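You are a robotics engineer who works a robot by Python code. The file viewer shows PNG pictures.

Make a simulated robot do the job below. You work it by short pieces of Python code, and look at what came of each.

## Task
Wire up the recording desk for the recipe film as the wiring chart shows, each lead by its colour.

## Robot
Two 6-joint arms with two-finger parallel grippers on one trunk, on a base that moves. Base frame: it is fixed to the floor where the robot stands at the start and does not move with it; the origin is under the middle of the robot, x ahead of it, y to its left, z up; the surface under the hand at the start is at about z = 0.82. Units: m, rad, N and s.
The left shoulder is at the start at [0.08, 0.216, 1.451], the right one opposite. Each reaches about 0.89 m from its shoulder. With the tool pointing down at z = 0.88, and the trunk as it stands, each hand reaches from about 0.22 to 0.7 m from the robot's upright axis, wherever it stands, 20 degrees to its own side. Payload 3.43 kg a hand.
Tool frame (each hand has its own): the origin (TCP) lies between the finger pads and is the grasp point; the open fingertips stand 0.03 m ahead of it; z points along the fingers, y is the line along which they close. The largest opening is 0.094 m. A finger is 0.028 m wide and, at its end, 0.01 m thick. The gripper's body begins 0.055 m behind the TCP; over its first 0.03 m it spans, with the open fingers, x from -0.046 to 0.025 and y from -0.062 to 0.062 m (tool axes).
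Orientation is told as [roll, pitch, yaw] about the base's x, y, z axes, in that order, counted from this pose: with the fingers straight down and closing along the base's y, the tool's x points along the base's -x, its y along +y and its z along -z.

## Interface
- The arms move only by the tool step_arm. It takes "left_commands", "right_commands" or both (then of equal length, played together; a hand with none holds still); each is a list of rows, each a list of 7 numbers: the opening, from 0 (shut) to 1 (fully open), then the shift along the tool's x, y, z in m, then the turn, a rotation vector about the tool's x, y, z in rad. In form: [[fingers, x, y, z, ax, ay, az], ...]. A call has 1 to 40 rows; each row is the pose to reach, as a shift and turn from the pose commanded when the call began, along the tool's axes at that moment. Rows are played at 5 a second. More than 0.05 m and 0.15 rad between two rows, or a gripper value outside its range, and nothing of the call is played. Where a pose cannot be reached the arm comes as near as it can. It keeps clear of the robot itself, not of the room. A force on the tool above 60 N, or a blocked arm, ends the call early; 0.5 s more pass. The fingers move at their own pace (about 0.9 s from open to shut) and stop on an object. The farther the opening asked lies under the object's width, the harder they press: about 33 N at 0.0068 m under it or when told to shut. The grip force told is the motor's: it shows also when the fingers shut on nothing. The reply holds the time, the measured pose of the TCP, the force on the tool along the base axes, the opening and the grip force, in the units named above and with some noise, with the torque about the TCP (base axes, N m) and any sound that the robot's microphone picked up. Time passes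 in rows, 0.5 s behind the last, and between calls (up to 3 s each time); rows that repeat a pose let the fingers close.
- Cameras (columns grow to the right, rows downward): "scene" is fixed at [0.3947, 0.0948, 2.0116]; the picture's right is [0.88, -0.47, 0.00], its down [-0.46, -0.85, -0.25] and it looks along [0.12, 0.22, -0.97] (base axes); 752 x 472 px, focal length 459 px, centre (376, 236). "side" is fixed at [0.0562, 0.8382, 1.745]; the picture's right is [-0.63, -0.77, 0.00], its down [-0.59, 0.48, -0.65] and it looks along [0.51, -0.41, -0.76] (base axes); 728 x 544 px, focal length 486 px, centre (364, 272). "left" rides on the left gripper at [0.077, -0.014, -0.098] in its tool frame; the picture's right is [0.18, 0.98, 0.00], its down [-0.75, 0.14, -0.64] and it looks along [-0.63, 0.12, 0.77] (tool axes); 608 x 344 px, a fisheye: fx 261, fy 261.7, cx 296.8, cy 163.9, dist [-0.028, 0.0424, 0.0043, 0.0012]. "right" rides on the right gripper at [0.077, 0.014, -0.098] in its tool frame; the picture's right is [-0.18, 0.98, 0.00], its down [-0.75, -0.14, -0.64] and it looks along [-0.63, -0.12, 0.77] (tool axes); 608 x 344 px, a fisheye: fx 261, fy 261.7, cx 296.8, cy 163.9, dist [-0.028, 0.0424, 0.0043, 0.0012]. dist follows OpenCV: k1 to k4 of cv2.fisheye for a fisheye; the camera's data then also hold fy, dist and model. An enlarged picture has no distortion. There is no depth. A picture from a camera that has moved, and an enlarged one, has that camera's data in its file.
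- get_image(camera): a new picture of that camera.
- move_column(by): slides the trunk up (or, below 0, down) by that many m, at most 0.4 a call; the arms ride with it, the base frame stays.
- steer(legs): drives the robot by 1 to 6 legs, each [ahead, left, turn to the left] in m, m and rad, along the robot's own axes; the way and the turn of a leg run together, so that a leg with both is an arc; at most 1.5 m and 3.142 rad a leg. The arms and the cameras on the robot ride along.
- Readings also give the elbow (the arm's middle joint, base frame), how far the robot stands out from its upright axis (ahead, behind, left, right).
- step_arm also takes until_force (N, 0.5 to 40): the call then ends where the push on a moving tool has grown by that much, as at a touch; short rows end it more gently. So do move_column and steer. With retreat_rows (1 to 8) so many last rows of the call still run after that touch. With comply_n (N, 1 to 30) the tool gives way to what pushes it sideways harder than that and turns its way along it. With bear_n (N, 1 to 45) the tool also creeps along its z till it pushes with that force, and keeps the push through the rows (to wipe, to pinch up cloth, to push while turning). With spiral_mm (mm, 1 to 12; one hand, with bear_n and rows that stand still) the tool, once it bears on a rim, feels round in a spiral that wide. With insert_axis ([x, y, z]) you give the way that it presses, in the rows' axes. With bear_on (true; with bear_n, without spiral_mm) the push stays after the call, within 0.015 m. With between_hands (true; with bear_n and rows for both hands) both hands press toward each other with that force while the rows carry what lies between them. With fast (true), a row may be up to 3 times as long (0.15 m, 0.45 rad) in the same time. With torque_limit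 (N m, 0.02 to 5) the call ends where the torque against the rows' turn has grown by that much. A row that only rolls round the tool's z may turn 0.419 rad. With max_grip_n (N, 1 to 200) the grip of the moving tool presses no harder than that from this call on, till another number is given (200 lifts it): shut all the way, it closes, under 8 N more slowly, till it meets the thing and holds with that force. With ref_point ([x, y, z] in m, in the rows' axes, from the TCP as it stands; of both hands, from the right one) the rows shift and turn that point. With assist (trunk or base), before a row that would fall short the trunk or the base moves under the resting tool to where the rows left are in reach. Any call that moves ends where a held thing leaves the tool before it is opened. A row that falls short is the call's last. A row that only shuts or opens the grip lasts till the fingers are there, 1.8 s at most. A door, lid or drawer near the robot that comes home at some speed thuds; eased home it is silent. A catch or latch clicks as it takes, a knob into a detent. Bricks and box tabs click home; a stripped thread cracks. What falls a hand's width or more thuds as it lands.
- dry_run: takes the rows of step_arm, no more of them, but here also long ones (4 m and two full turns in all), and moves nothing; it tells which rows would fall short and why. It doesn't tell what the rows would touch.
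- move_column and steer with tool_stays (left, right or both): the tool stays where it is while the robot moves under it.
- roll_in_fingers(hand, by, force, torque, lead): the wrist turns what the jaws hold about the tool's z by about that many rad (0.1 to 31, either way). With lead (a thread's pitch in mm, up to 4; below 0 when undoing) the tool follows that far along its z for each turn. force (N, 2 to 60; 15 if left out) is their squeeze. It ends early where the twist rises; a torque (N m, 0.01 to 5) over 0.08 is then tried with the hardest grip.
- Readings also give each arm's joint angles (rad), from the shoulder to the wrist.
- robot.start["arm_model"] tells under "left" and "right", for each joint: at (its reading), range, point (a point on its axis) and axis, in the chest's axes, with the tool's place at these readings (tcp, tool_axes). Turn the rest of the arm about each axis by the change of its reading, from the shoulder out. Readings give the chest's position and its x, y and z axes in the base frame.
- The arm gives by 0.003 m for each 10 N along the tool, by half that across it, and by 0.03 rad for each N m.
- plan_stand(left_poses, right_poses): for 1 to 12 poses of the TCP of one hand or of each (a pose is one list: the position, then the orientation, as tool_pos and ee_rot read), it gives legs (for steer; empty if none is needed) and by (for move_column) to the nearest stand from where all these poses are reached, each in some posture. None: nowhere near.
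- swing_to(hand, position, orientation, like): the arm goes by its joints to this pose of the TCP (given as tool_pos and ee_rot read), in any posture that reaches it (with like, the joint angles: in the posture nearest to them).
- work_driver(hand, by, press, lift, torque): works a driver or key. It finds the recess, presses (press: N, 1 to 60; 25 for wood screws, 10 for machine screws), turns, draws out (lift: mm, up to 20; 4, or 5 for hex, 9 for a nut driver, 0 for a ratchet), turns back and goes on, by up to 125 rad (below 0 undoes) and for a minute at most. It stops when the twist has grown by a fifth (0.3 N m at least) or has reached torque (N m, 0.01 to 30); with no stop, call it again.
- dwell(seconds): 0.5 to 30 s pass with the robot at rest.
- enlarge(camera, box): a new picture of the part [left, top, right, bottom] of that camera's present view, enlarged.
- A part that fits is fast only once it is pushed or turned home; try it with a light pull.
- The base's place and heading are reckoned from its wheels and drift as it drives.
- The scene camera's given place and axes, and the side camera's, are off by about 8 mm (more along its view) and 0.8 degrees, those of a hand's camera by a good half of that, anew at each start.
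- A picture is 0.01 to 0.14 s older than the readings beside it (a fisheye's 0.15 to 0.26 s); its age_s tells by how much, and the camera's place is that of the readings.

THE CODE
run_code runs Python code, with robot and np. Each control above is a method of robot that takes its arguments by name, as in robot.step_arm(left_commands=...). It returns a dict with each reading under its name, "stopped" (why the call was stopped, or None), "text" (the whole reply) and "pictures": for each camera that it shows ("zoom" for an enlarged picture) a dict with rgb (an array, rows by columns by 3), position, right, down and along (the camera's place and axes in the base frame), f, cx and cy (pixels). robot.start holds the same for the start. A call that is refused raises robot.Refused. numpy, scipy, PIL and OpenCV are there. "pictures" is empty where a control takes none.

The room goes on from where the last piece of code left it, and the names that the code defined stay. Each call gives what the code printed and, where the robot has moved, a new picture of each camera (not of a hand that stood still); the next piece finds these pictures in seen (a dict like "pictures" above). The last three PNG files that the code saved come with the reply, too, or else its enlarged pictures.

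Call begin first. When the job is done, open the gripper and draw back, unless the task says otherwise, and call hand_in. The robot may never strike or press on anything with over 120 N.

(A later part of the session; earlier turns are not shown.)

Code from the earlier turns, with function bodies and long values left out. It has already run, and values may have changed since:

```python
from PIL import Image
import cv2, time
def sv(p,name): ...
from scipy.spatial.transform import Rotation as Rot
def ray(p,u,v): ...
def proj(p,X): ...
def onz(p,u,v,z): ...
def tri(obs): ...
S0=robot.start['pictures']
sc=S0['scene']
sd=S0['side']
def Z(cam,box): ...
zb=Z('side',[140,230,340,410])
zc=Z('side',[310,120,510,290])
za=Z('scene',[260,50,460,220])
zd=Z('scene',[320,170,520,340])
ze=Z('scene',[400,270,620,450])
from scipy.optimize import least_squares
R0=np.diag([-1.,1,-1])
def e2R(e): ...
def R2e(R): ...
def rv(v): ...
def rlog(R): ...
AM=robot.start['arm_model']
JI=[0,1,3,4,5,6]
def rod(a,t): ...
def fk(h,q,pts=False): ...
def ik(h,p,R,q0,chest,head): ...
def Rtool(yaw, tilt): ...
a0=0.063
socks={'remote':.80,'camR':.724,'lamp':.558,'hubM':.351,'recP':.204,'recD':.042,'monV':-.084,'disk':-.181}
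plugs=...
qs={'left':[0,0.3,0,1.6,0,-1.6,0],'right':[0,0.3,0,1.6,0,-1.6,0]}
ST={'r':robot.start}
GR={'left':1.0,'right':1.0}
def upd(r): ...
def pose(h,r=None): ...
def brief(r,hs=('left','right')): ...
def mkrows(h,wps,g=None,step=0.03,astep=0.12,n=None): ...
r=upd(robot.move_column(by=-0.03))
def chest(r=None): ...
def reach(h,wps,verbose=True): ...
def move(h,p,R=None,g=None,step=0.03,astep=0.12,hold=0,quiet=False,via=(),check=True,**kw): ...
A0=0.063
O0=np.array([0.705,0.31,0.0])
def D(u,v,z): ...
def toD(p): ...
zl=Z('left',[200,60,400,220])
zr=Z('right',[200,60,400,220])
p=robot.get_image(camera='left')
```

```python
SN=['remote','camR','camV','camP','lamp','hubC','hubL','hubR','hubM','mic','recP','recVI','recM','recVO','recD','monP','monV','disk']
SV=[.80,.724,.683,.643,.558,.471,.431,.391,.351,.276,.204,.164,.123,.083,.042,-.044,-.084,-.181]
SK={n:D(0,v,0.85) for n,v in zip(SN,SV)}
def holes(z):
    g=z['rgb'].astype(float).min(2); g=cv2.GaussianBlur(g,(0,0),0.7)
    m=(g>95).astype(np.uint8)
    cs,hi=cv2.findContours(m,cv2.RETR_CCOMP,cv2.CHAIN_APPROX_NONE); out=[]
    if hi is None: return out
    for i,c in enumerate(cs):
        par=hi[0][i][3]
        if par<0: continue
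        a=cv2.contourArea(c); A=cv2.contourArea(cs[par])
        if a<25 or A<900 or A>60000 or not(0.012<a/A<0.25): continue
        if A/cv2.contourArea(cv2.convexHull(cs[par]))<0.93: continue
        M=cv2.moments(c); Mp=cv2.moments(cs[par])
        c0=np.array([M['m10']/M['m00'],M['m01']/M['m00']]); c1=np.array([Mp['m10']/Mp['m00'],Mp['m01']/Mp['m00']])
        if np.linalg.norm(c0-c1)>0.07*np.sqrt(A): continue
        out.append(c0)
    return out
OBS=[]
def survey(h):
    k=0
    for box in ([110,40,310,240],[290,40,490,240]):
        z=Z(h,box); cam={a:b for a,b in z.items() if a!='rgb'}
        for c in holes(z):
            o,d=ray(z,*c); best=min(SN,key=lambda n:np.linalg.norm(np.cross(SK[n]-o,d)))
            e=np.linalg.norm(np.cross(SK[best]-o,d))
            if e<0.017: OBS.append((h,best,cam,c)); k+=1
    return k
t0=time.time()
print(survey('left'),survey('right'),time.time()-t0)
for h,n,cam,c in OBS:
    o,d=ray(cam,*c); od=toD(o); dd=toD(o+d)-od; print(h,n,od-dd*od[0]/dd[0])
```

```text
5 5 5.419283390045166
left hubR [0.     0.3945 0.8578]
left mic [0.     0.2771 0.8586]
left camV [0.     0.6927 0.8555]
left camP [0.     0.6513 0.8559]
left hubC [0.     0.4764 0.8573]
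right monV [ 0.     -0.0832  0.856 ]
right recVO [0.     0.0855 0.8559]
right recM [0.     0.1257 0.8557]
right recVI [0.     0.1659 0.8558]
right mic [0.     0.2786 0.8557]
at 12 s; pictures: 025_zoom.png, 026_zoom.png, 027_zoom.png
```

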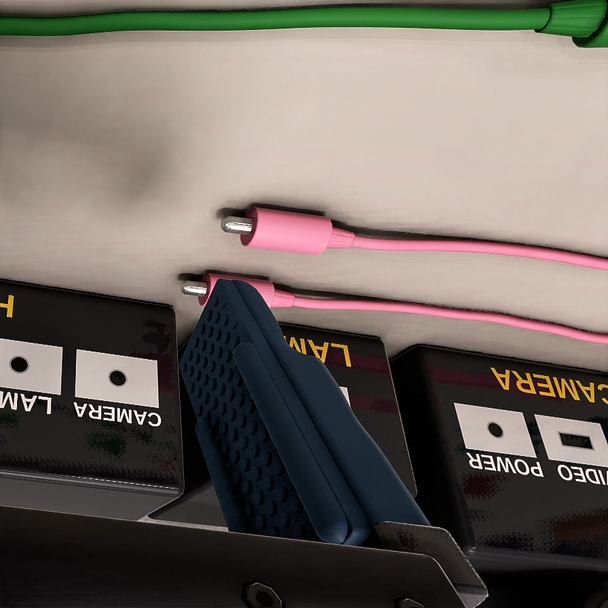

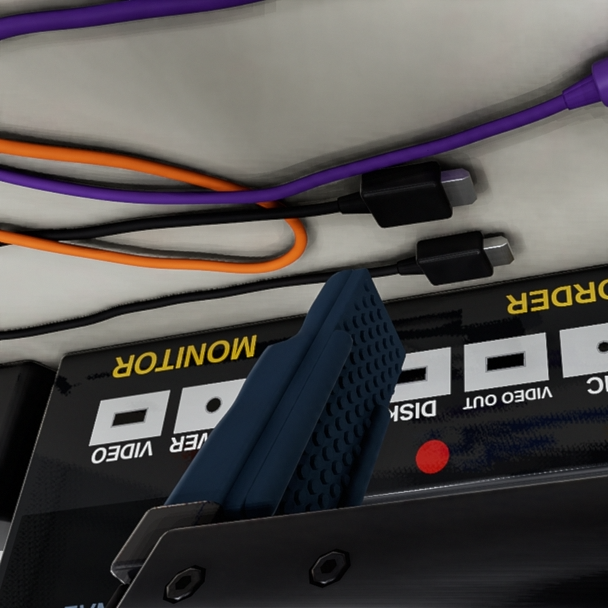

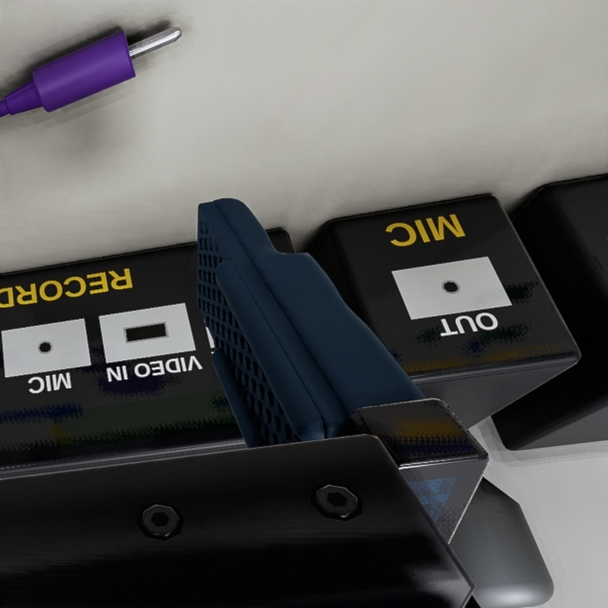

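```python
def survey(h,boxes=([100,40,300,240],[200,30,400,230],[300,40,500,240])):
    k=0
    for box in boxes:
        z=Z(h,box); cam={a:b for a,b in z.items() if a!='rgb'}
        for c in holes(z):
            o,d=ray(z,*c); best=min(SN,key=lambda n:np.linalg.norm(np.cross(SK[n]-o,d)))
            e=np.linalg.norm(np.cross(SK[best]-o,d))
            if e<0.015: OBS.append((h,best,cam,c)); k+=1
    return k
for n in SN: SK[n]=SK[n]+[0,0.003,0.006]
def Rv(yaw,tilt,roll=0): return e2R([0,0,yaw+A0])@R0@rv([0,-tilt,0])@rv([roll,0,0])@R0
print(np.abs(Rv(0,.45)-Rtool(A0,.45)).max())
viewsL=[(-.07,.41,.90,0,.3,0),(-.09,.36,.90,.45,.5,0),(-.09,.50,.90,-.45,.5,0),(-.08,.47,.95,0,.15,0),(-.09,.43,.89,0,.65,.3),(-.09,.43,.89,0,.65,-.3),(-.08,.56,.90,0,.45,0),(-.09,.62,.90,.4,.5,0),(-.08,.69,.90,0,.45,0),(-.09,.76,.90,-.3,.5,0),(-.08,.80,.90,.1,.45,0),(-.12,.72,.96,0,.3,0)]
t0=time.time()
for u,v,z,yw,ti,ro in viewsL:
    try:
        move('left',D(u,v,z),Rv(yw,ti,ro),hold=2,quiet=True); print(survey('left'),end=' ')
    except AssertionError as e: print('skip',e)
print(time.time()-t0)
```

```text
1.1102230246251565e-16
5 9 8 7 7 8 6 5 7 5 3 7 75.12304854393005
at 30 s; pictures: scene, left, side, 073_zoom.png, 074_zoom.png, 075_zoom.png
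```

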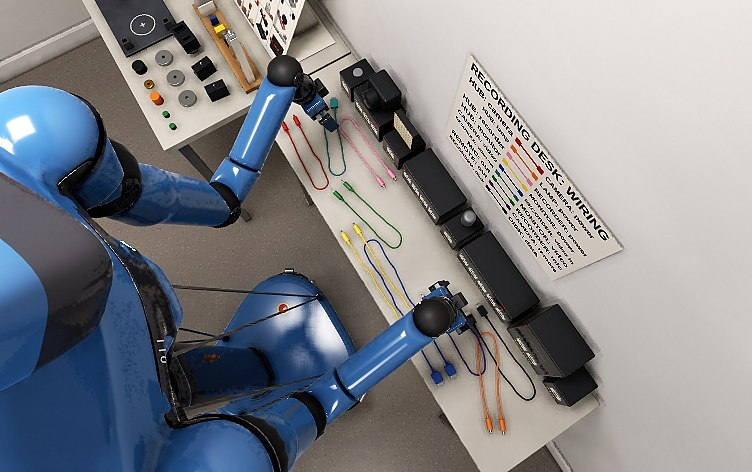

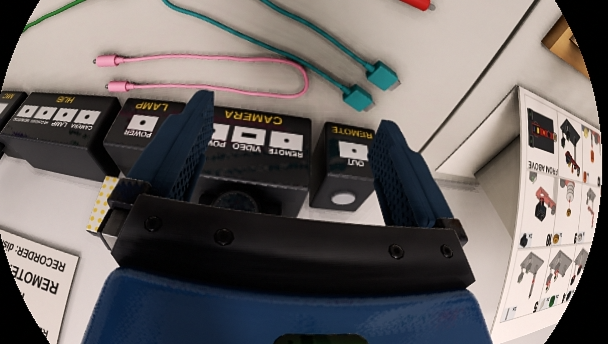

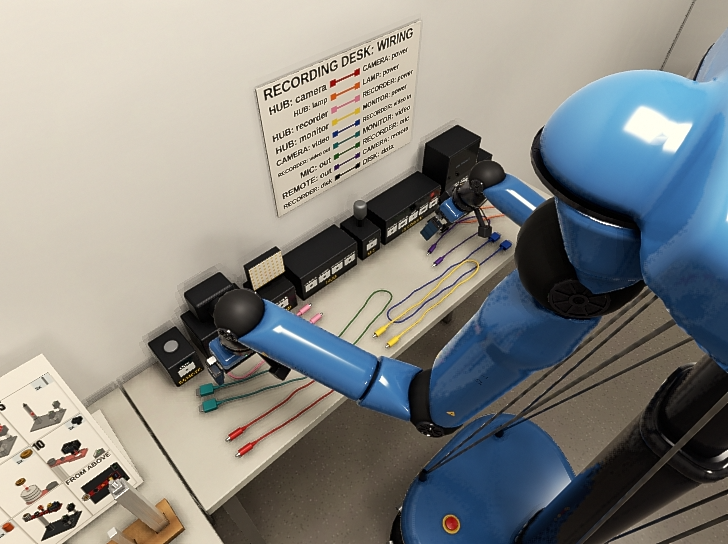

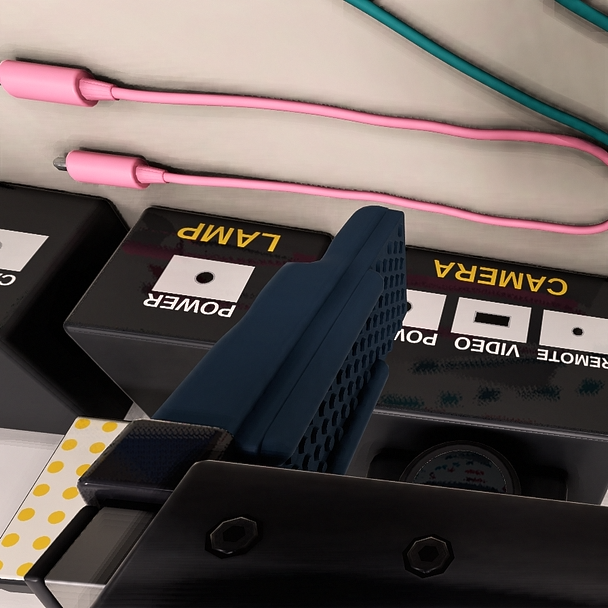

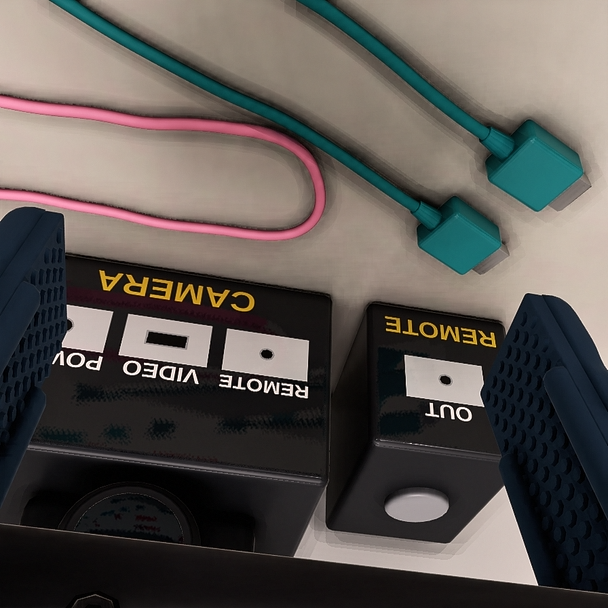

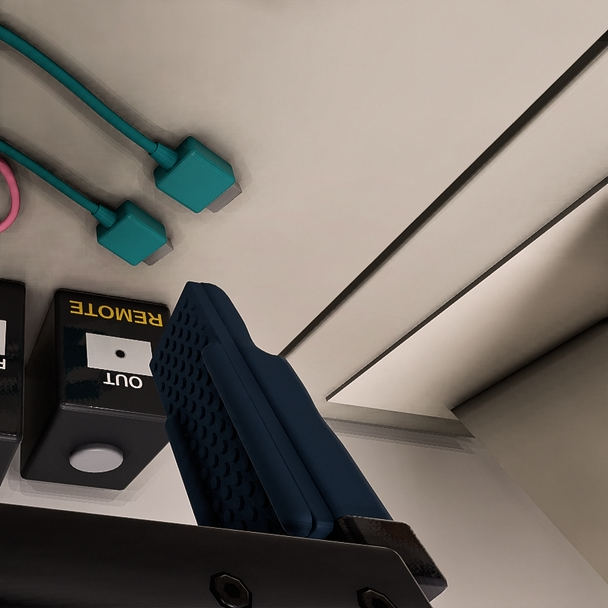

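```python
viewsR=[(-.07,.12,.90,0,.3,0),(-.09,.2,.90,.45,.5,0),(-.08,.3,.90,.2,.45,0),(-.08,.40,.90,.2,.45,0),(-.09,.22,.90,-.45,.5,0),(-.08,.15,.95,0,.15,0),(-.09,.12,.89,0,.65,.3),(-.09,.12,.89,0,.65,-.3),(-.08,.04,.90,0,.45,0),(-.10,-.02,.90,-.4,.5,0),(-.08,-.065,.90,0,.45,0),(-.09,-.16,.90,.3,.5,0),(-.08,-.18,.90,-.1,.45,0),(-.13,-.12,.96,0,.3,0)]
t0=time.time()
for u,v,z,yw,ti,ro in viewsR:
    try:
        move('right',D(u,v,z),Rv(yw,ti,ro),hold=2,quiet=True); print(survey('right'),end=' ')
    except AssertionError as e: print('skip',e)
print(time.time()-t0)
CAL={'left':np.zeros(6),'right':np.zeros(6)}
def fix(cam,h,cal=None):
    c=CAL[h] if cal is None else cal
    M=np.array([cam['right'],cam['down'],cam['along']]).T
    U,_,Vt=np.linalg.svd(M); M=U@Vt
    o=dict(cam); o['position']=np.array(cam['position'])+M@c[:3]; M2=M@rv(c[3:])
    o['right'],o['down'],o['along']=M2.T; return o
def res(x):
    cal={'left':x[:6],'right':x[6:12]}; X=x[12:].reshape(-1,3); out=[]
    for h,n,cam,c in OBS:
        o,d=ray(fix(cam,h,cal[h]),*c); out.append(np.cross(X[SN.index(n)]-o,d)*1000)
    return np.r_[np.concatenate(out),x[0:3]/0.005*.3,x[3:6]/0.008*.3,x[6:9]/0.005*.3,x[9:12]/0.008*.3]
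x0=np.r_[np.zeros(12),np.concatenate([SK[n] for n in SN])]
s=least_squares(res,x0,loss='soft_l1',f_scale=0.5,x_scale=0.001)
print(s.x[:6],s.x[6:12]); e=np.linalg.norm(s.fun[:-12].reshape(-1,3),axis=1); print(len(e),np.median(e),np.percentile(e,90),e.max())
cov=np.linalg.inv(s.jac.T@s.jac)*0.3**2; print(np.sqrt(np.diag(cov))[:18])
for i,n in enumerate(SN): print(n,toD(s.x[12+3*i:15+3*i]),sum(o[1]==n for o in OBS))
```

```text
6 7 7 7 7 9 9 7 4 4 4 7 3 7 91.18256640434265
[ 0.0011 -0.0018 -0.0002  0.0001 -0.0016  0.0019] [ 0.0025 -0.0008 -0.0056 -0.009   0.0019 -0.0012]
175 0.5935346451920028 1.365883592741481 2.3492792932021715
[0.0004 0.0005 0.0003 0.0014 0.001  0.0005 0.0003 0.0005 0.0002 0.0014 0.0009 0.0004 0.0005 0.0004 0.0005 0.0004 0.0003 0.0004]
remote [-0.0072  0.7996  0.859 ] 6
camR [-0.0075  0.7241  0.8593] 11
camV [-0.0074  0.6838  0.859 ] 11
camP [-0.0073  0.6436  0.8593] 10
lamp [-0.0078  0.5594  0.8597] 7
hubC [-0.0059  0.475   0.8591] 8
hubL [-0.0057  0.4347  0.859 ] 13
hubR [-0.006   0.3945  0.8592] 13
hubM [-0.0058  0.3542  0.8594] 8
mic [-0.0063  0.2797  0.8597] 13
recP [-0.0057  0.208   0.8593] 7
recVI [-0.0053  0.1678  0.8598] 10
recM [-0.0052  0.128   0.8594] 12
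recVO [-0.0045  0.0881  0.8594] 15
recD [-0.0052  0.0478  0.8592] 5
monP [-0.0038 -0.0406  0.8598] 8
monV [-0.0044 -0.0802  0.8598] 10
disk [-0.0049 -0.1753  0.86  ] 8
at 51 s; pictures: scene, right, side, 130_zoom.png, 131_zoom.png, 132_zoom.png
```

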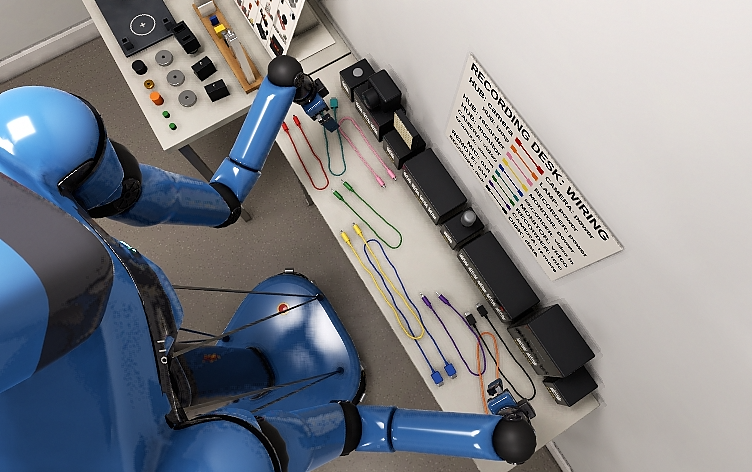

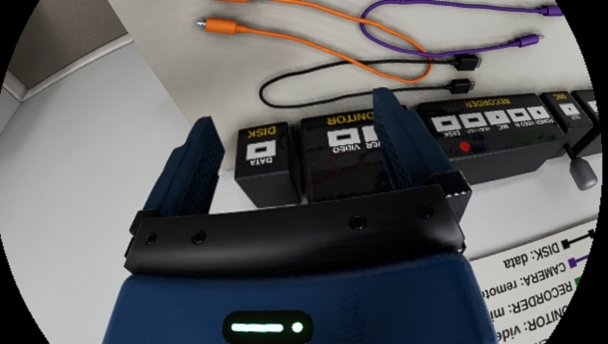

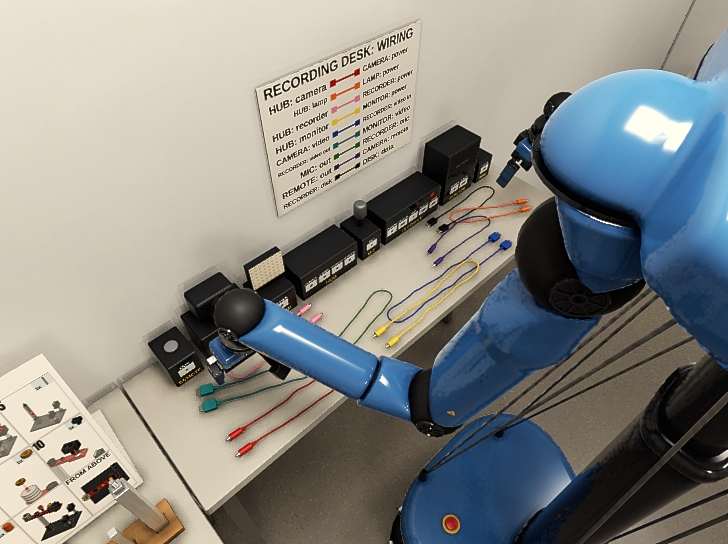

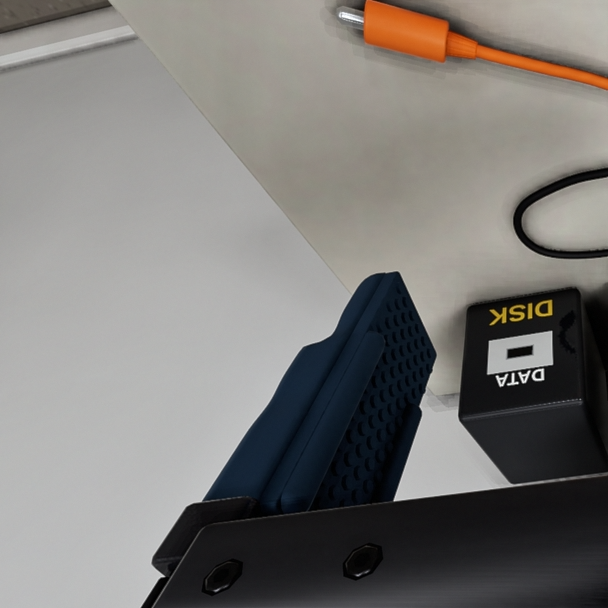

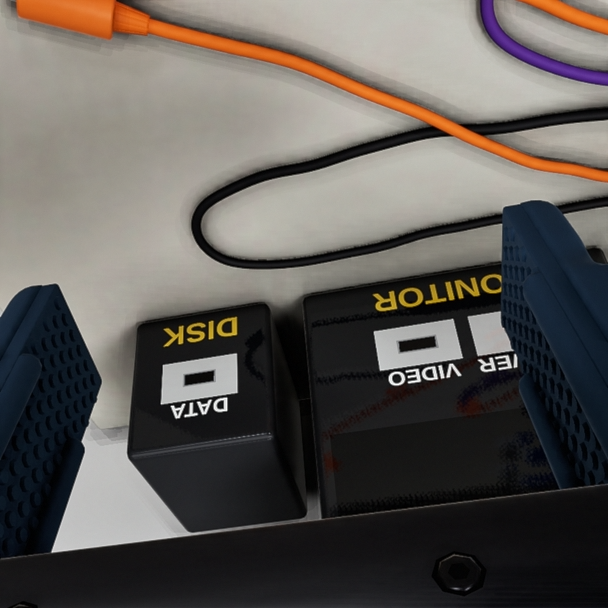

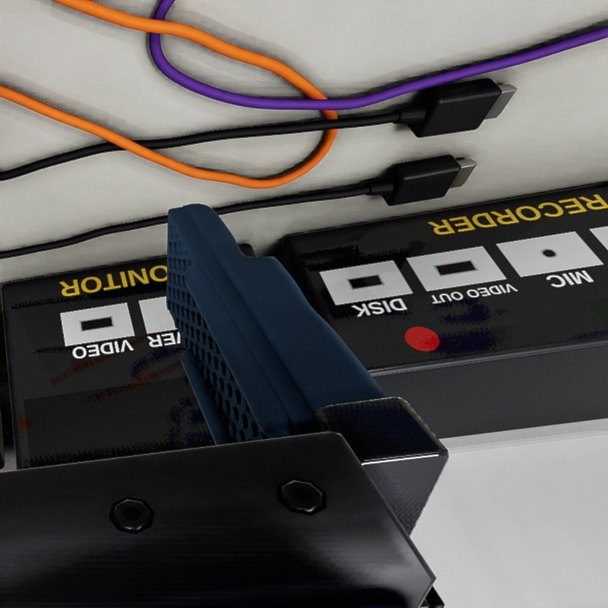

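```python
CAL={'left':s.x[:6].copy(),'right':s.x[6:12].copy()}
for i,n in enumerate(SN): SK[n]=s.x[12+3*i:15+3*i].copy()
from collections import OrderedDict
G=OrderedDict()
for h,n,cam,c in OBS:
    cf=fix(cam,h); e=(proj(cf,SK[n])-c)/cam['f']*1000
    G.setdefault((h,tuple(np.round(cam['position'],4))),[]).append(e)
for k,v in G.items(): print(k[0],np.array(k[1]),len(v),np.mean(v,0).round(1),np.std(v,0).round(1))
for i in range(6):
    r=upd(robot.dwell(seconds=0.5)); print(r['left_tool_pos'],r['left_ee_rot'],r['right_tool_pos'],r['right_ee_rot'],r['chest position'],r['robot x, y, heading'])
```

```text
left [0.4903 0.394  0.9627] 5 [-1.5  3.1] [2.5 1.6]
right [0.5062 0.1272 0.9663] 5 [-4.5 -1.6] [0.9 0.6]
left [0.5276 0.3834 0.9705] 5 [2.1 1.2] [2.2 0.9]
left [0.5193 0.2875 0.9479] 9 [-0.5 -1.9] [0.9 0.8]
left [0.4933 0.5248 0.9479] 8 [-1.6 -0.4] [2.  0.8]
left [0.5263 0.4453 1.0375] 7 [-1.9 -3.5] [2.9 1.1]
left [0.4968 0.3751 0.9147] 7 [1.7 0.7] [2.9 1.2]
left [0.4891 0.4331 0.9228] 8 [0.4 2.6] [1.  0.6]
left [0.501  0.5369 0.9562] 6 [ 1.3 -1.7] [2.2 0.5]
left [0.4988 0.548  0.9521] 5 [ 1.9 -5.8] [0.3 0.4]
left [0.4915 0.6613 0.9559] 7 [1.7 1.5] [2.  0.7]
left [0.4735 0.7666 0.9501] 5 [2. 2.] [0.6 0.7]
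left [0.4869 0.7623 0.9554] 3 [ 2.8 -1.2] [0.6 0.6]
left [0.4595 0.6923 1.0293] 7 [-5.9  0.8] [1.6 1.8]
right [0.5437 0.1241 0.9727] 6 [-4.  -0.2] [3.1 0.7]
right [0.5159 0.155  0.9468] 7 [-2.1  0.6] [1.2 1. ]
right [0.5139 0.2794 0.9583] 7 [5.9 0.9] [3.1 0.8]
right [0.5064 0.3789 0.955 ] 7 [-0.2  1.3] [1.6 0.1]
right [0.5222 0.2711 0.95  ] 7 [0.5 1.6] [0.5 0.8]
right [0.5451 0.1545 1.0375] 9 [ 1.7 -2.4] [1.1 0.8]
right [0.5098 0.0914 0.9198] 9 [-1.8 -2.7] [1.5 0.9]
right [0.5073 0.1508 0.9159] 7 [1.5 2.6] [1.3 1.8]
right [0.5307 0.0421 0.956 ] 4 [ 1.3 -0.6] [2.8 1.7]
right [0.5253 0.0244 0.9491] 4 [9.  0.7] [5.  1.2]
right [ 0.5375 -0.0615  0.9577] 4 [-2.1 -2.7] [1.  1.2]
right [ 0.5319 -0.1927  0.9504] 7 [-0.4  1. ] [1.6 0.6]
right [ 0.5458 -0.1644  0.956 ] 3 [ 1.  -0.5] [1.2 2. ]
right [ 0.4992 -0.1194  1.0325] 7 [-0.3  0.4] [0.8 1. ]
[0.5598, 0.7111, 0.9599] [0.003, -0.299, 0.062] [0.602, -0.1294, 0.9615] [0.005, -0.301, 0.061] [0.1005, 0.2705, 1.4208] [0.0961, 0.2694, 0.069]
[0.5598, 0.7111, 0.9599] [0.003, -0.299, 0.062] [0.602, -0.1294, 0.9615] [0.005, -0.301, 0.061] [0.1005, 0.2705, 1.4208] [0.0961, 0.2693, 0.069]
[0.5599, 0.7111, 0.9599] [0.003, -0.299, 0.062] [0.602, -0.1294, 0.9615] [0.005, -0.301, 0.061] [0.1006, 0.2705, 1.4208] [0.0961, 0.2693, 0.069]
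[0.5599, 0.711, 0.9599] [0.003, -0.299, 0.062] [0.602, -0.1294, 0.9614] [0.005, -0.301, 0.061] [0.1006, 0.2704, 1.4208] [0.0961, 0.2693, 0.069]
[0.5599, 0.711, 0.9599] [0.003, -0.299, 0.062] [0.602, -0.1294, 0.9614] [0.005, -0.301, 0.061] [0.1006, 0.2704, 1.4208] [0.0961, 0.2693, 0.069]
[0.5599, 0.711, 0.9599] [0.003, -0.299, 0.062] [0.602, -0.1294, 0.9614] [0.005, -0.301, 0.061] [0.1006, 0.2705, 1.4208] [0.0961, 0.2693, 0.069]
at 54 s; pictures: scene, side
```

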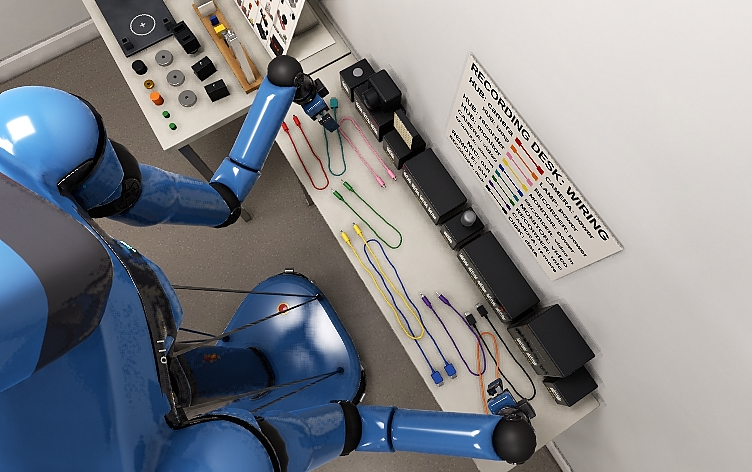

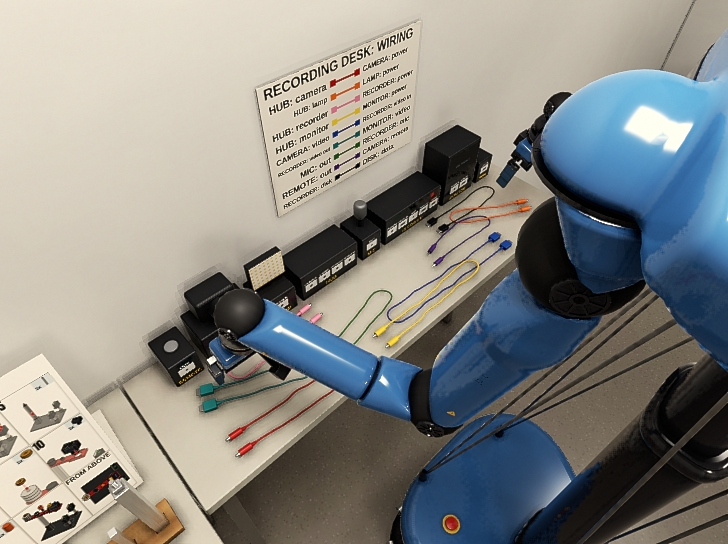

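```python
P=np.array([SK[n] for n in SN]); b=np.polyfit(P[:,1],P[:,0],1); A0=float(-np.arctan(b[0])); O0=np.array([np.polyval(b,0.31),0.31,0]); print(A0,O0)
ZS=P[:,2].mean()
SVv={n:toD(SK[n])[1] for n in SN}; print({n:round(v,4) for n,v in SVv.items()},ZS, [round(toD(SK[n])[0],4) for n in SN])
move('right',D(-0.11,0.27,0.93),Rv(0,0.0),g=0.3,via=[(D(-0.13,0.1,0.96),None)])
move('right',D(-0.11,0.27,0.865),Rv(0,0.0))
r=move('right',D(-0.11,0.27,0.835),Rv(0,0.0),step=0.002,until_force=3); print(r['text'])
r=upd(robot.dwell(seconds=0.5)); brief(r,['right'])
move('right',D(-0.11,0.27,0.87),Rv(0,0.0))
move('right',D(-0.11,0.27,0.865),Rv(0,0.45))
r=move('right',D(-0.11,0.27,0.835),Rv(0,0.45),step=0.002,until_force=3)
r=upd(robot.dwell(seconds=0.5)); brief(r,['right'])
move('right',D(-0.11,0.27,0.92),Rv(0,0.45))
```

```text
0.06659003696180268 [0.6991 0.31   0.    ]
{'remote': np.float64(0.7993), 'camR': np.float64(0.7237), 'camV': np.float64(0.6834), 'camP': np.float64(0.6432), 'lamp': np.float64(0.559), 'hubC': np.float64(0.4747), 'hubL': np.float64(0.4344), 'hubR': np.float64(0.3941), 'hubM': np.float64(0.3538), 'mic': np.float64(0.2794), 'recP': np.float64(0.2076), 'recVI': np.float64(0.1674), 'recM': np.float64(0.1276), 'recVO': np.float64(0.0878), 'recD': np.float64(0.0474), 'monP': np.float64(-0.041), 'monV': np.float64(-0.0806), 'disk': np.float64(-0.1756)} 0.8594047352616795 [np.float64(0.0004), np.float64(-0.0001), np.float64(-0.0002), np.float64(-0.0003), np.float64(-0.001), np.float64(0.0006), np.float64(0.0006), np.float64(0.0002), np.float64(0.0002), np.float64(-0.0006), np.float64(-0.0002), np.float64(0.0001), np.float64(0.0), np.float64(0.0006), np.float64(-0.0003), np.float64(0.0008), np.float64(0.0), np.float64(-0.0008)]
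t=57.6 stop=None
  right p=[0.592  0.2641 0.929 ] e=[0.    0.002 0.068] F=[-1.1  0.5  0.2] M=[-0.03  0.02 -0.01] w=0.0285 gf=0.0
t=58.8 stop=None
  right p=[0.5926 0.2628 0.8647] e=[-0.002  0.     0.068] F=[ 0.  -0.5 -0.4] M=[ 0.   -0.02 -0.02] w=0.0285 gf=0.1
t=61.3 stop=stopped in row 10 (right hand): the force on the tool changed by as much as was asked; the commanded pose now lies on the row's line, as far along as the tool got
  right p=[0.5916 0.2628 0.8506] e=[0.    0.    0.068] F=[-0.7 -0.2  0.7] M=[-0.02  0.01 -0.02] w=0.0285 gf=0.0
time: 61.3
left_tool_pos: [0.5599, 0.7109, 0.9599]
left_ee_rot: [0.003, -0.299, 0.062]
left_ft_force: [1.1, 0.1, -0.6]
left_moment: [-0.04, -0.02, -0.02]
left_width: 0.094
left_gripper_force: 0.0
left_joint angles: [0.503, 0.148, 0.0, 1.813, 0.143, -1.698, -0.473]
left_elbow: [0.2406, 0.5399, 1.0676]
right_tool_pos: [0.5916, 0.2628, 0.8506]
right_ee_rot: [0.0, 0.0, 0.068]
right_ft_force: [-0.7, -0.2, 0.7]
right_moment: [-0.02, 0.01, -0.02]
right_width: 0.0285
right_gripper_force: 0.0
right_joint angles: [-0.4, 0.253, 0.0, 1.356, 0.0, -1.609, 0.401]
right_elbow: [0.3069, 0.1162, 1.0775]
right joints allow a turn about the tool's z of: [2.618, -3.316]
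trunk travel left (down, up): [-0.753, 0.087]
robot x, y, heading: [0.0961, 0.2693, 0.069]
stands out: [0.54, 0.397, 0.469, 0.378]
chest position: [0.1006, 0.2706, 1.4207]
chest axes: [[0.9976, 0.0689, -0.0002], [-0.0689, 0.9976, -0.0001], [0.0002, 0.0001, 1.0]]
stopped in row 10 (right hand): the force on the tool changed by as much as was asked; the commanded pose now lies on the row's line, as far along as the tool got
t=61.8 stop=None
  right p=[0.5916 0.2628 0.8506] e=[0.    0.    0.068] F=[0.3 0.3 0.8] M=[0.03 0.01 0.  ] w=0.0285 gf=0.1
t=62.4 stop=None
  right p=[0.5917 0.2617 0.8685] e=[ 0.    -0.001  0.069] F=[ 0.6 -0.3  0.3] M=[-0.01  0.    0.01] w=0.0285 gf=0.0
t=63.6 stop=None
  right p=[0.5934 0.2642 0.8656] e=[ 0.    -0.455  0.059] F=[ 0.3 -0.1  0.5] M=[-0.03  0.   -0.02] w=0.0285 gf=0.0
t=65.9 stop=stopped in row 9 (right hand): the force on the tool changed by as much as was asked; the commanded pose now lies on the row's line, as far along as the tool got
  right p=[0.5914 0.264  0.8534] e=[ 0.    -0.455  0.059] F=[ 0.5 -0.2  1.1] M=[-0.03 -0.02  0.01] w=0.0285 gf=0.0
t=66.4 stop=None
  right p=[0.5914 0.264  0.8534] e=[ 0.    -0.455  0.059] F=[-0.7  1.1  0.6] M=[ 0.    0.01 -0.01] w=0.0285 gf=0.0
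t=67.3 stop=None
  right p=[0.5917 0.2627 0.9195] e=[ 0.008 -0.446  0.066] F=[-0.1 -0.9 -0.4] M=[-0.01  0.02  0.01] w=0.0285 gf=0.0
at 67 s; pictures: scene, right, side
```

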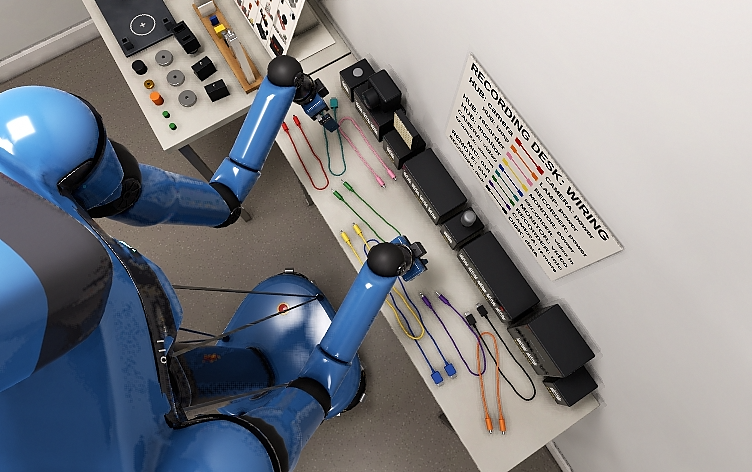

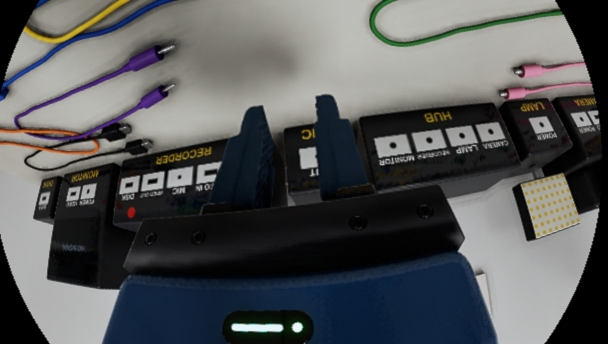

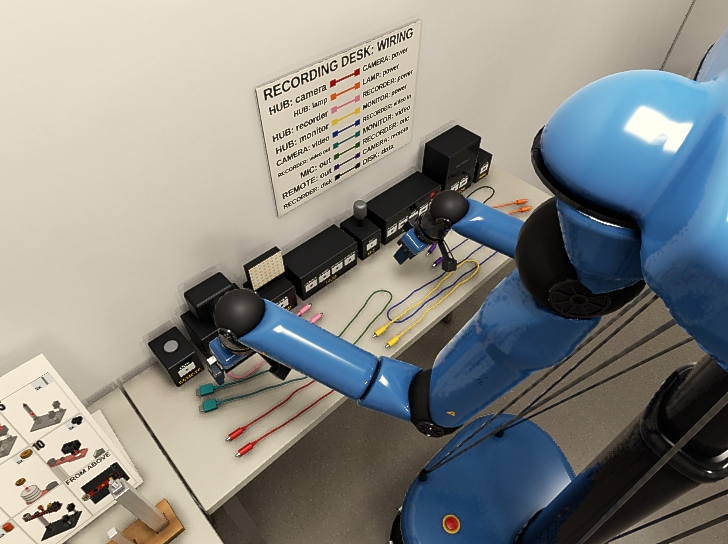

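```python
ZT=0.8202
def camnow(h):
    p=robot.get_image(camera=h)['pictures'][h]; return p
def projN(p,X):
    d=X-p['position']; c=np.stack([d@p['right'],d@p['down'],d@p['along']],-1)
    if p.get('model')=='fisheye':
        r=np.hypot(c[...,0],c[...,1]); t=np.arctan2(r,c[...,2]); k=p['dist']; t2=t*t
        td=t*(1+k[0]*t2+k[1]*t2**2+k[2]*t2**3+k[3]*t2**4); r=np.maximum(r,1e-12)
        return np.stack([p['cx']+p['f']*td*c[...,0]/r, p['cy']+p['fy']*td*c[...,1]/r],-1)
    return np.stack([p['cx']+p['f']*c[...,0]/c[...,2], p['cy']+p['f']*c[...,1]/c[...,2]],-1)
MOUNT={}
for h in ('left','right'):
    c=robot.start['pictures'][h]; p,R=pose(h,robot.start)
    MOUNT[h]=dict(c); MOUNT[h].pop('rgb')
    for k in ('right','down','along'): MOUNT[h][k]=R.T@c[k]
    MOUNT[h]['position']=R.T@(c['position']-p)
def campred(h):
    p,R=pose(h); c=dict(MOUNT[h])
    for k in ('right','down','along'): c[k]=R@c[k]
    c['position']=p+R@c['position']; return c
CAL['scene']=np.zeros(6);CAL['side']=np.zeros(6)
WH={'left':(608,344),'right':(608,344),'scene':(752,472),'side':(728,544)}
def zoomto(h,X,pad=6,minsz=60):
    c=fix(campred(h) if h in MOUNT else S0[h],h); uv=projN(c,np.array(X)); W,H=WH[h]
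    lo=uv.min(0)-pad; hi=uv.max(0)+pad; m=(lo+hi)/2; sz=np.maximum(hi-lo,minsz); lo=m-sz/2; hi=m+sz/2
    box=[int(max(0,lo[0])),int(max(0,lo[1])),int(min(W,hi[0])),int(min(H,hi[1]))]
    return fix(Z(h,box),h)
def Dn(u,v,z): return np.stack([O0[0]+u*np.cos(A0)-(v-.31)*np.sin(A0), O0[1]+u*np.sin(A0)+(v-.31)*np.cos(A0), z+0*u],-1)
def ortho(h,u0,v0,hu,hv,z,name=None,px=700,grid=0.01,zc=None):
    s=2*max(hu,hv)/px; W=int(2*hv/s);H=int(2*hu/s)
    vv,uu=np.meshgrid(v0+hv-np.arange(W)*s,u0+hu-np.arange(H)*s); X=Dn(uu,vv,z)
    zc=zc or zoomto(h,X[::20,::20].reshape(-1,3))
    uv=projN(zc,X).astype(np.float32); im=cv2.remap(zc['rgb'],uv[...,0],uv[...,1],cv2.INTER_LINEAR)
    raw=im.copy(); ov=im.copy()
    us=np.arange(np.ceil((u0-hu)/grid),np.floor((u0+hu)/grid)+1)*grid; vs=np.arange(np.ceil((v0-hv)/grid),np.floor((v0+hv)/grid)+1)*grid
    for u in us: y=int(round((u0+hu-u)/s)); cv2.line(ov,(0,y),(W,y),(0,255,255),1)
    for v in vs: x=int(round((v0+hv-v)/s)); cv2.line(ov,(x,0),(x,H),(0,255,255),1)
    im=cv2.addWeighted(ov,0.3,im,0.7,0)
    for u in us: cv2.putText(im,'%d'%round(u*1000),(2,int((u0+hu-u)/s)+4),0,0.4,(255,0,255),1,cv2.LINE_AA)
    for v in vs: cv2.putText(im,'%d'%round(v*1000),(int((v0+hv-v)/s)-12,H-4),0,0.4,(255,0,255),1,cv2.LINE_AA)
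    if name: Image.fromarray(im).save(name)
    return dict(im=im,raw=raw,uu=uu,vv=vv,s=s,cam=zc)
move('left',D(-0.085,0.83,0.91),Rv(1.2,0.2),g=1.0)
o=ortho('left',-0.08,0.79,0.045,0.045,ZT+0.006,'a.png')
move('right',D(-0.12,0.18,0.91),Rv(1.5,0.2),g=1.0)
o=ortho('right',-0.11,0.145,0.045,0.045,ZT+0.006,'b.png')
o=ortho('right',-0.045,0.07,0.045,0.045,ZT+0.006,'c.png')
```

```text
t=70.0 stop=None
  left p=[0.5814 0.8232 0.9093] e=[ 0.006 -0.194  1.266] F=[-0.2  0.   0.4] M=[ 0.01 -0.01  0.01] w=0.0940 gf=0.1
t=73.0 stop=None
  right p=[0.5904 0.1705 0.9109] e=[-0.002 -0.203  1.57 ] F=[-0.5 -1.2 -0.5] M=[-0.05  0.01  0.  ] w=0.0940 gf=0.2
at 73 s; pictures: scene, right, left, side, a.png, b.png, c.png
```

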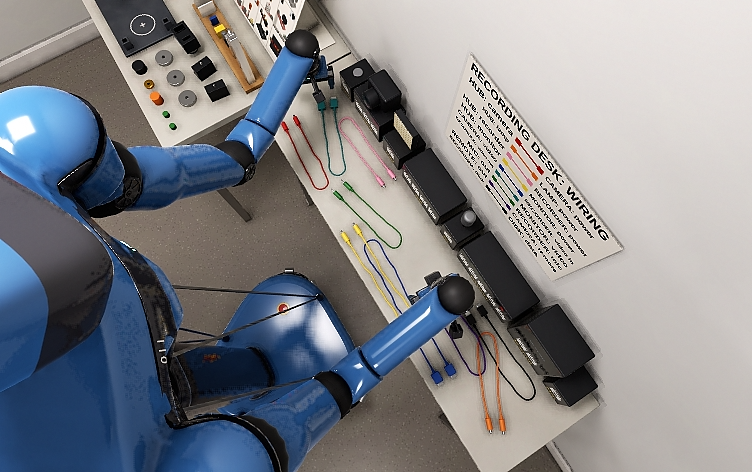

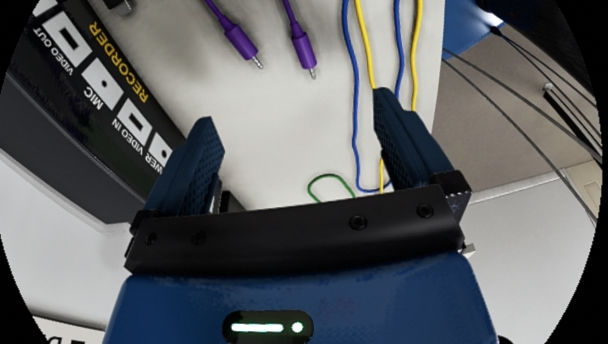

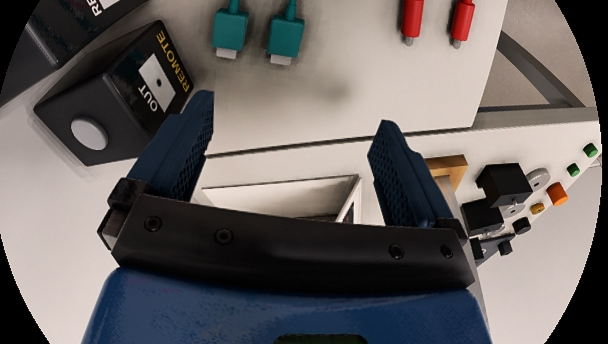

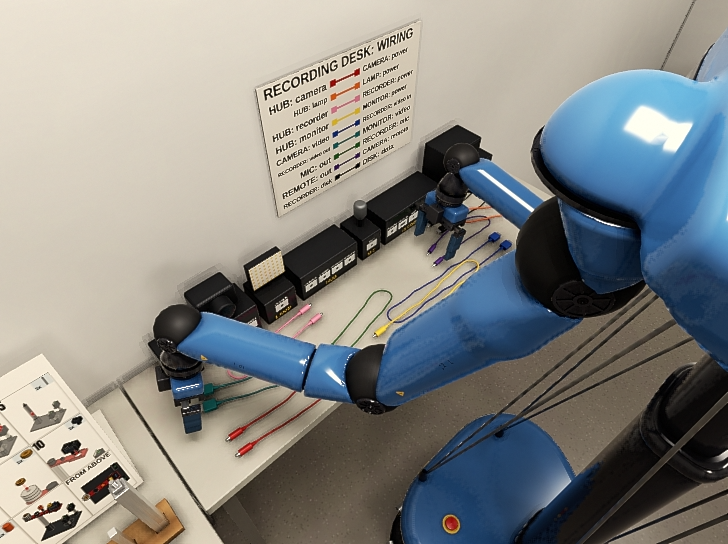

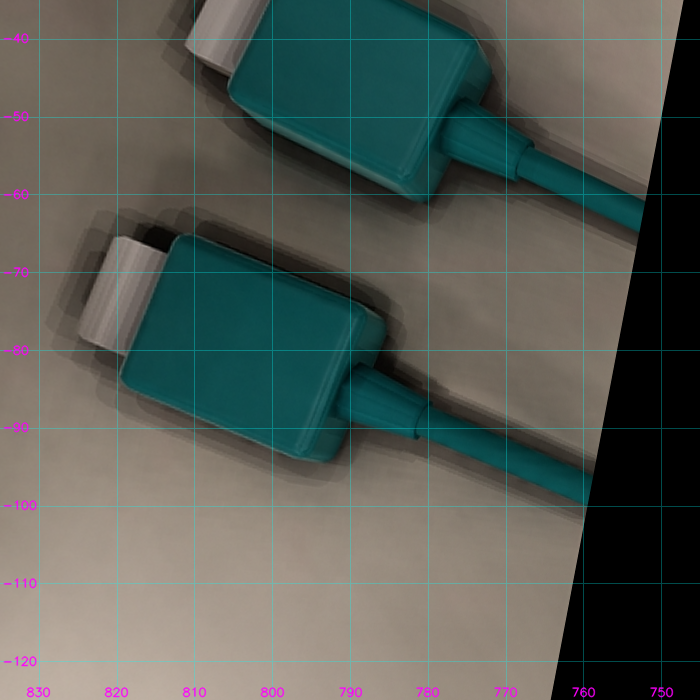

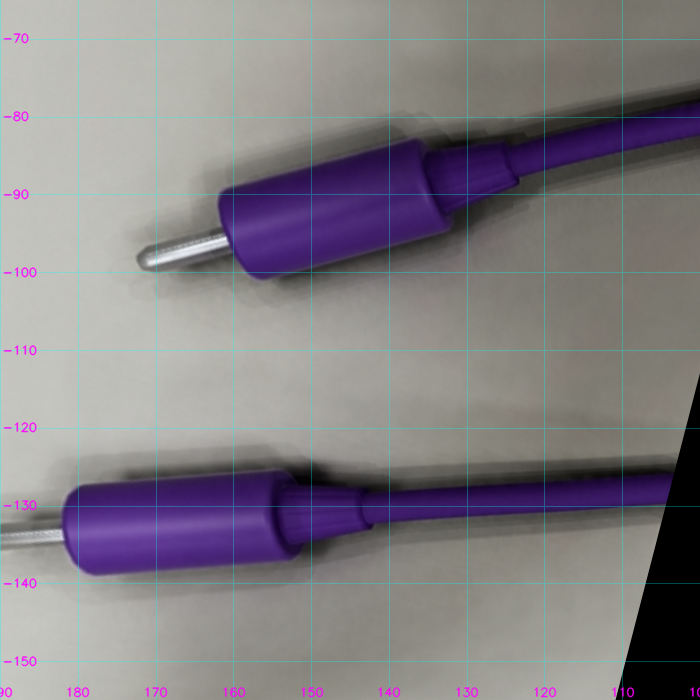

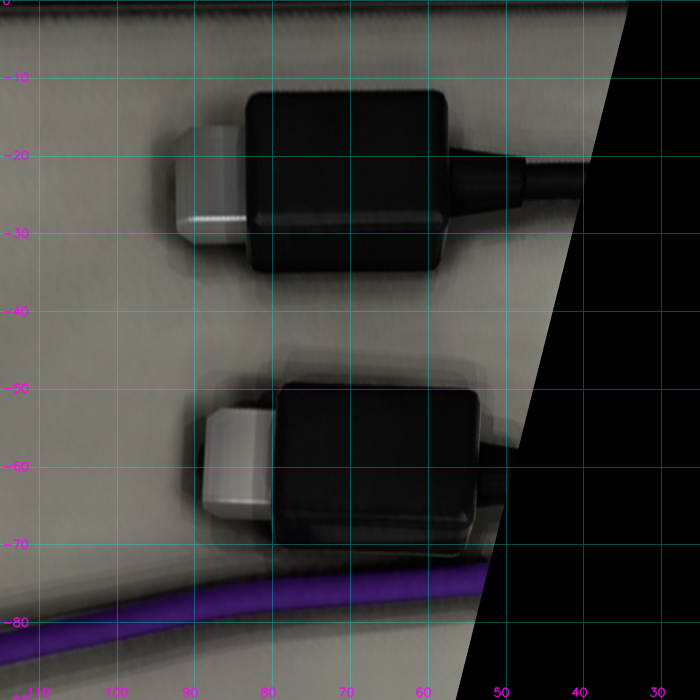

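```python
move('left',D(-0.13,0.66,0.96),Rv(0,0.4),g=0.5,via=[(D(-0.12,0.78,0.96),None)])
move('right',D(-0.16,-0.05,0.98),Rv(0,0.4),g=0.5,via=[(D(-0.14,0.12,0.96),None)])
pts={'side':[('remote',zb,203,422),('camR',zb,300,357),('camP',zb,396,291),('lamp',zb,491,227),('hubC',zb,580,168),('hubM',zc,171,446),('mic',zc,242,398),('recP',zc,306,355),('recD',zc,440,265),('monP',zc,505,220),('disk',zc,601,158)],
'scene':[('remote',za,335,109),('camR',za,372,163),('camP',za,415,222),('lamp',za,461,284),('hubC',za,508,357),('hubM',zd,411,119),('mic',zd,452,186),('recP',zd,497,249),('recD',zd,598,400),('monP',ze,405,194),('disk',ze,494,324)]}
ex={'side':[(D(-.0905,.147,ZT+.006),zc,435,412),(D(-.132,.166,ZT+.006),zc,457,452),(D(-.079,.803,ZT+.006),zb,272,528)],'scene':[(D(-.0905,.147,ZT+.006),zd,441,358),(D(-.132,.166,ZT+.006),zd,393,364),(D(-.079,.803,ZT+.006),za,268,154)]}
for k in pts:
    L=[(SK[n],z,a,b) for n,z,a,b in pts[k]]+ex[k]
    f=lambda x: np.r_[np.concatenate([proj(fix(z,k,x),X)-[a,b] for X,z,a,b in L]),x[:3]/0.012,x[3:]/0.014]
    ss=least_squares(f,np.zeros(6),x_scale=0.01); CAL[k]=ss.x; print(k,ss.x,np.abs(ss.fun[:-6]).max())
F=lambda z,k: fix(z,k)
def T2(a,b): X,e=tri([(fix(a[0],'side'),*a[1:]),(fix(b[0],'scene'),*b[1:])]); return toD(X),round(e[0],4)
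print('hub top',T2((zb,530,141),(za,497,319)))
print('rec top L',T2((zc,283,320),(zd,478,235)),'R',T2((zc,462,208),(zd,632,415)))
print('mon top L',T2((zc,492,119),(ze,421,141)),'R',T2((zc,592,53),(ze,518,280)))
print('lamp top',T2((zb,388,121),(za,474,167)),T2((zb,489,62),(za,524,238)))
print('lens',T2((zb,320,252),(za,394,143)))
print('mic',T2((zc,203,265),(zd,513,128)))
print('corners',[toD(onz(fix(sc,'scene'),*a,ZT)) for a in [(255,106),(599,403)]],[toD(onz(fix(sd,'side'),*a,ZT)) for a in [(207,514),(568,208)]])
def deskmap(name='map.png',k='scene',v0=0.31,hv=0.62,px=1400):
    return ortho(k,-0.11,v0,0.17,hv,ZT+0.003,name,px=px,grid=0.05)
_=deskmap()
```

```text
t=76.1 stop=None
  left p=[0.5454 0.6493 0.9606] e=[-0.002 -0.407  0.068] F=[-0.1 -0.5  0.5] M=[0.01 0.   0.02] w=0.0467 gf=0.1
t=79.8 stop=None
  right p=[ 0.5632 -0.0591  0.9807] e=[-0.001 -0.399  0.073] F=[ 0.1 -0.9  0.5] M=[-0.02  0.04 -0.02] w=0.0471 gf=0.0
side [-0.0182 -0.0225  0.0059 -0.0185  0.02   -0.0182] 3.0564380582308104
scene [-0.0094  0.0228 -0.0028  0.0225  0.006  -0.0061] 4.414724778303594
hub top (array([0.0094, 0.5013, 0.8983]), 0.009)
rec top L (array([-0.0068,  0.2274,  0.9079]), 0.0141) R (array([0.0039, 0.0219, 0.9065]), 0.0012)
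mon top L (array([0.0025, 0.0035, 0.9883]), 0.0027) R (array([ 0.0028, -0.1266,  0.9907]), 0.0037)
lamp top (array([0.037 , 0.6024, 0.9851]), 0.0006) (array([0.0365, 0.5187, 0.9843]), 0.0012)
lens (array([0.003 , 0.6851, 0.9441]), 0.0014)
mic (array([0.0451, 0.2787, 0.9671]), 0.003)
corners [array([-0.2446,  0.9093,  0.8202]), array([ 0.0903, -0.2595,  0.8202])] [array([-0.2488,  0.9138,  0.8202]), array([-0.243 , -0.2648,  0.8202])]
at 80 s; pictures: scene, right, left, side, map.png
```

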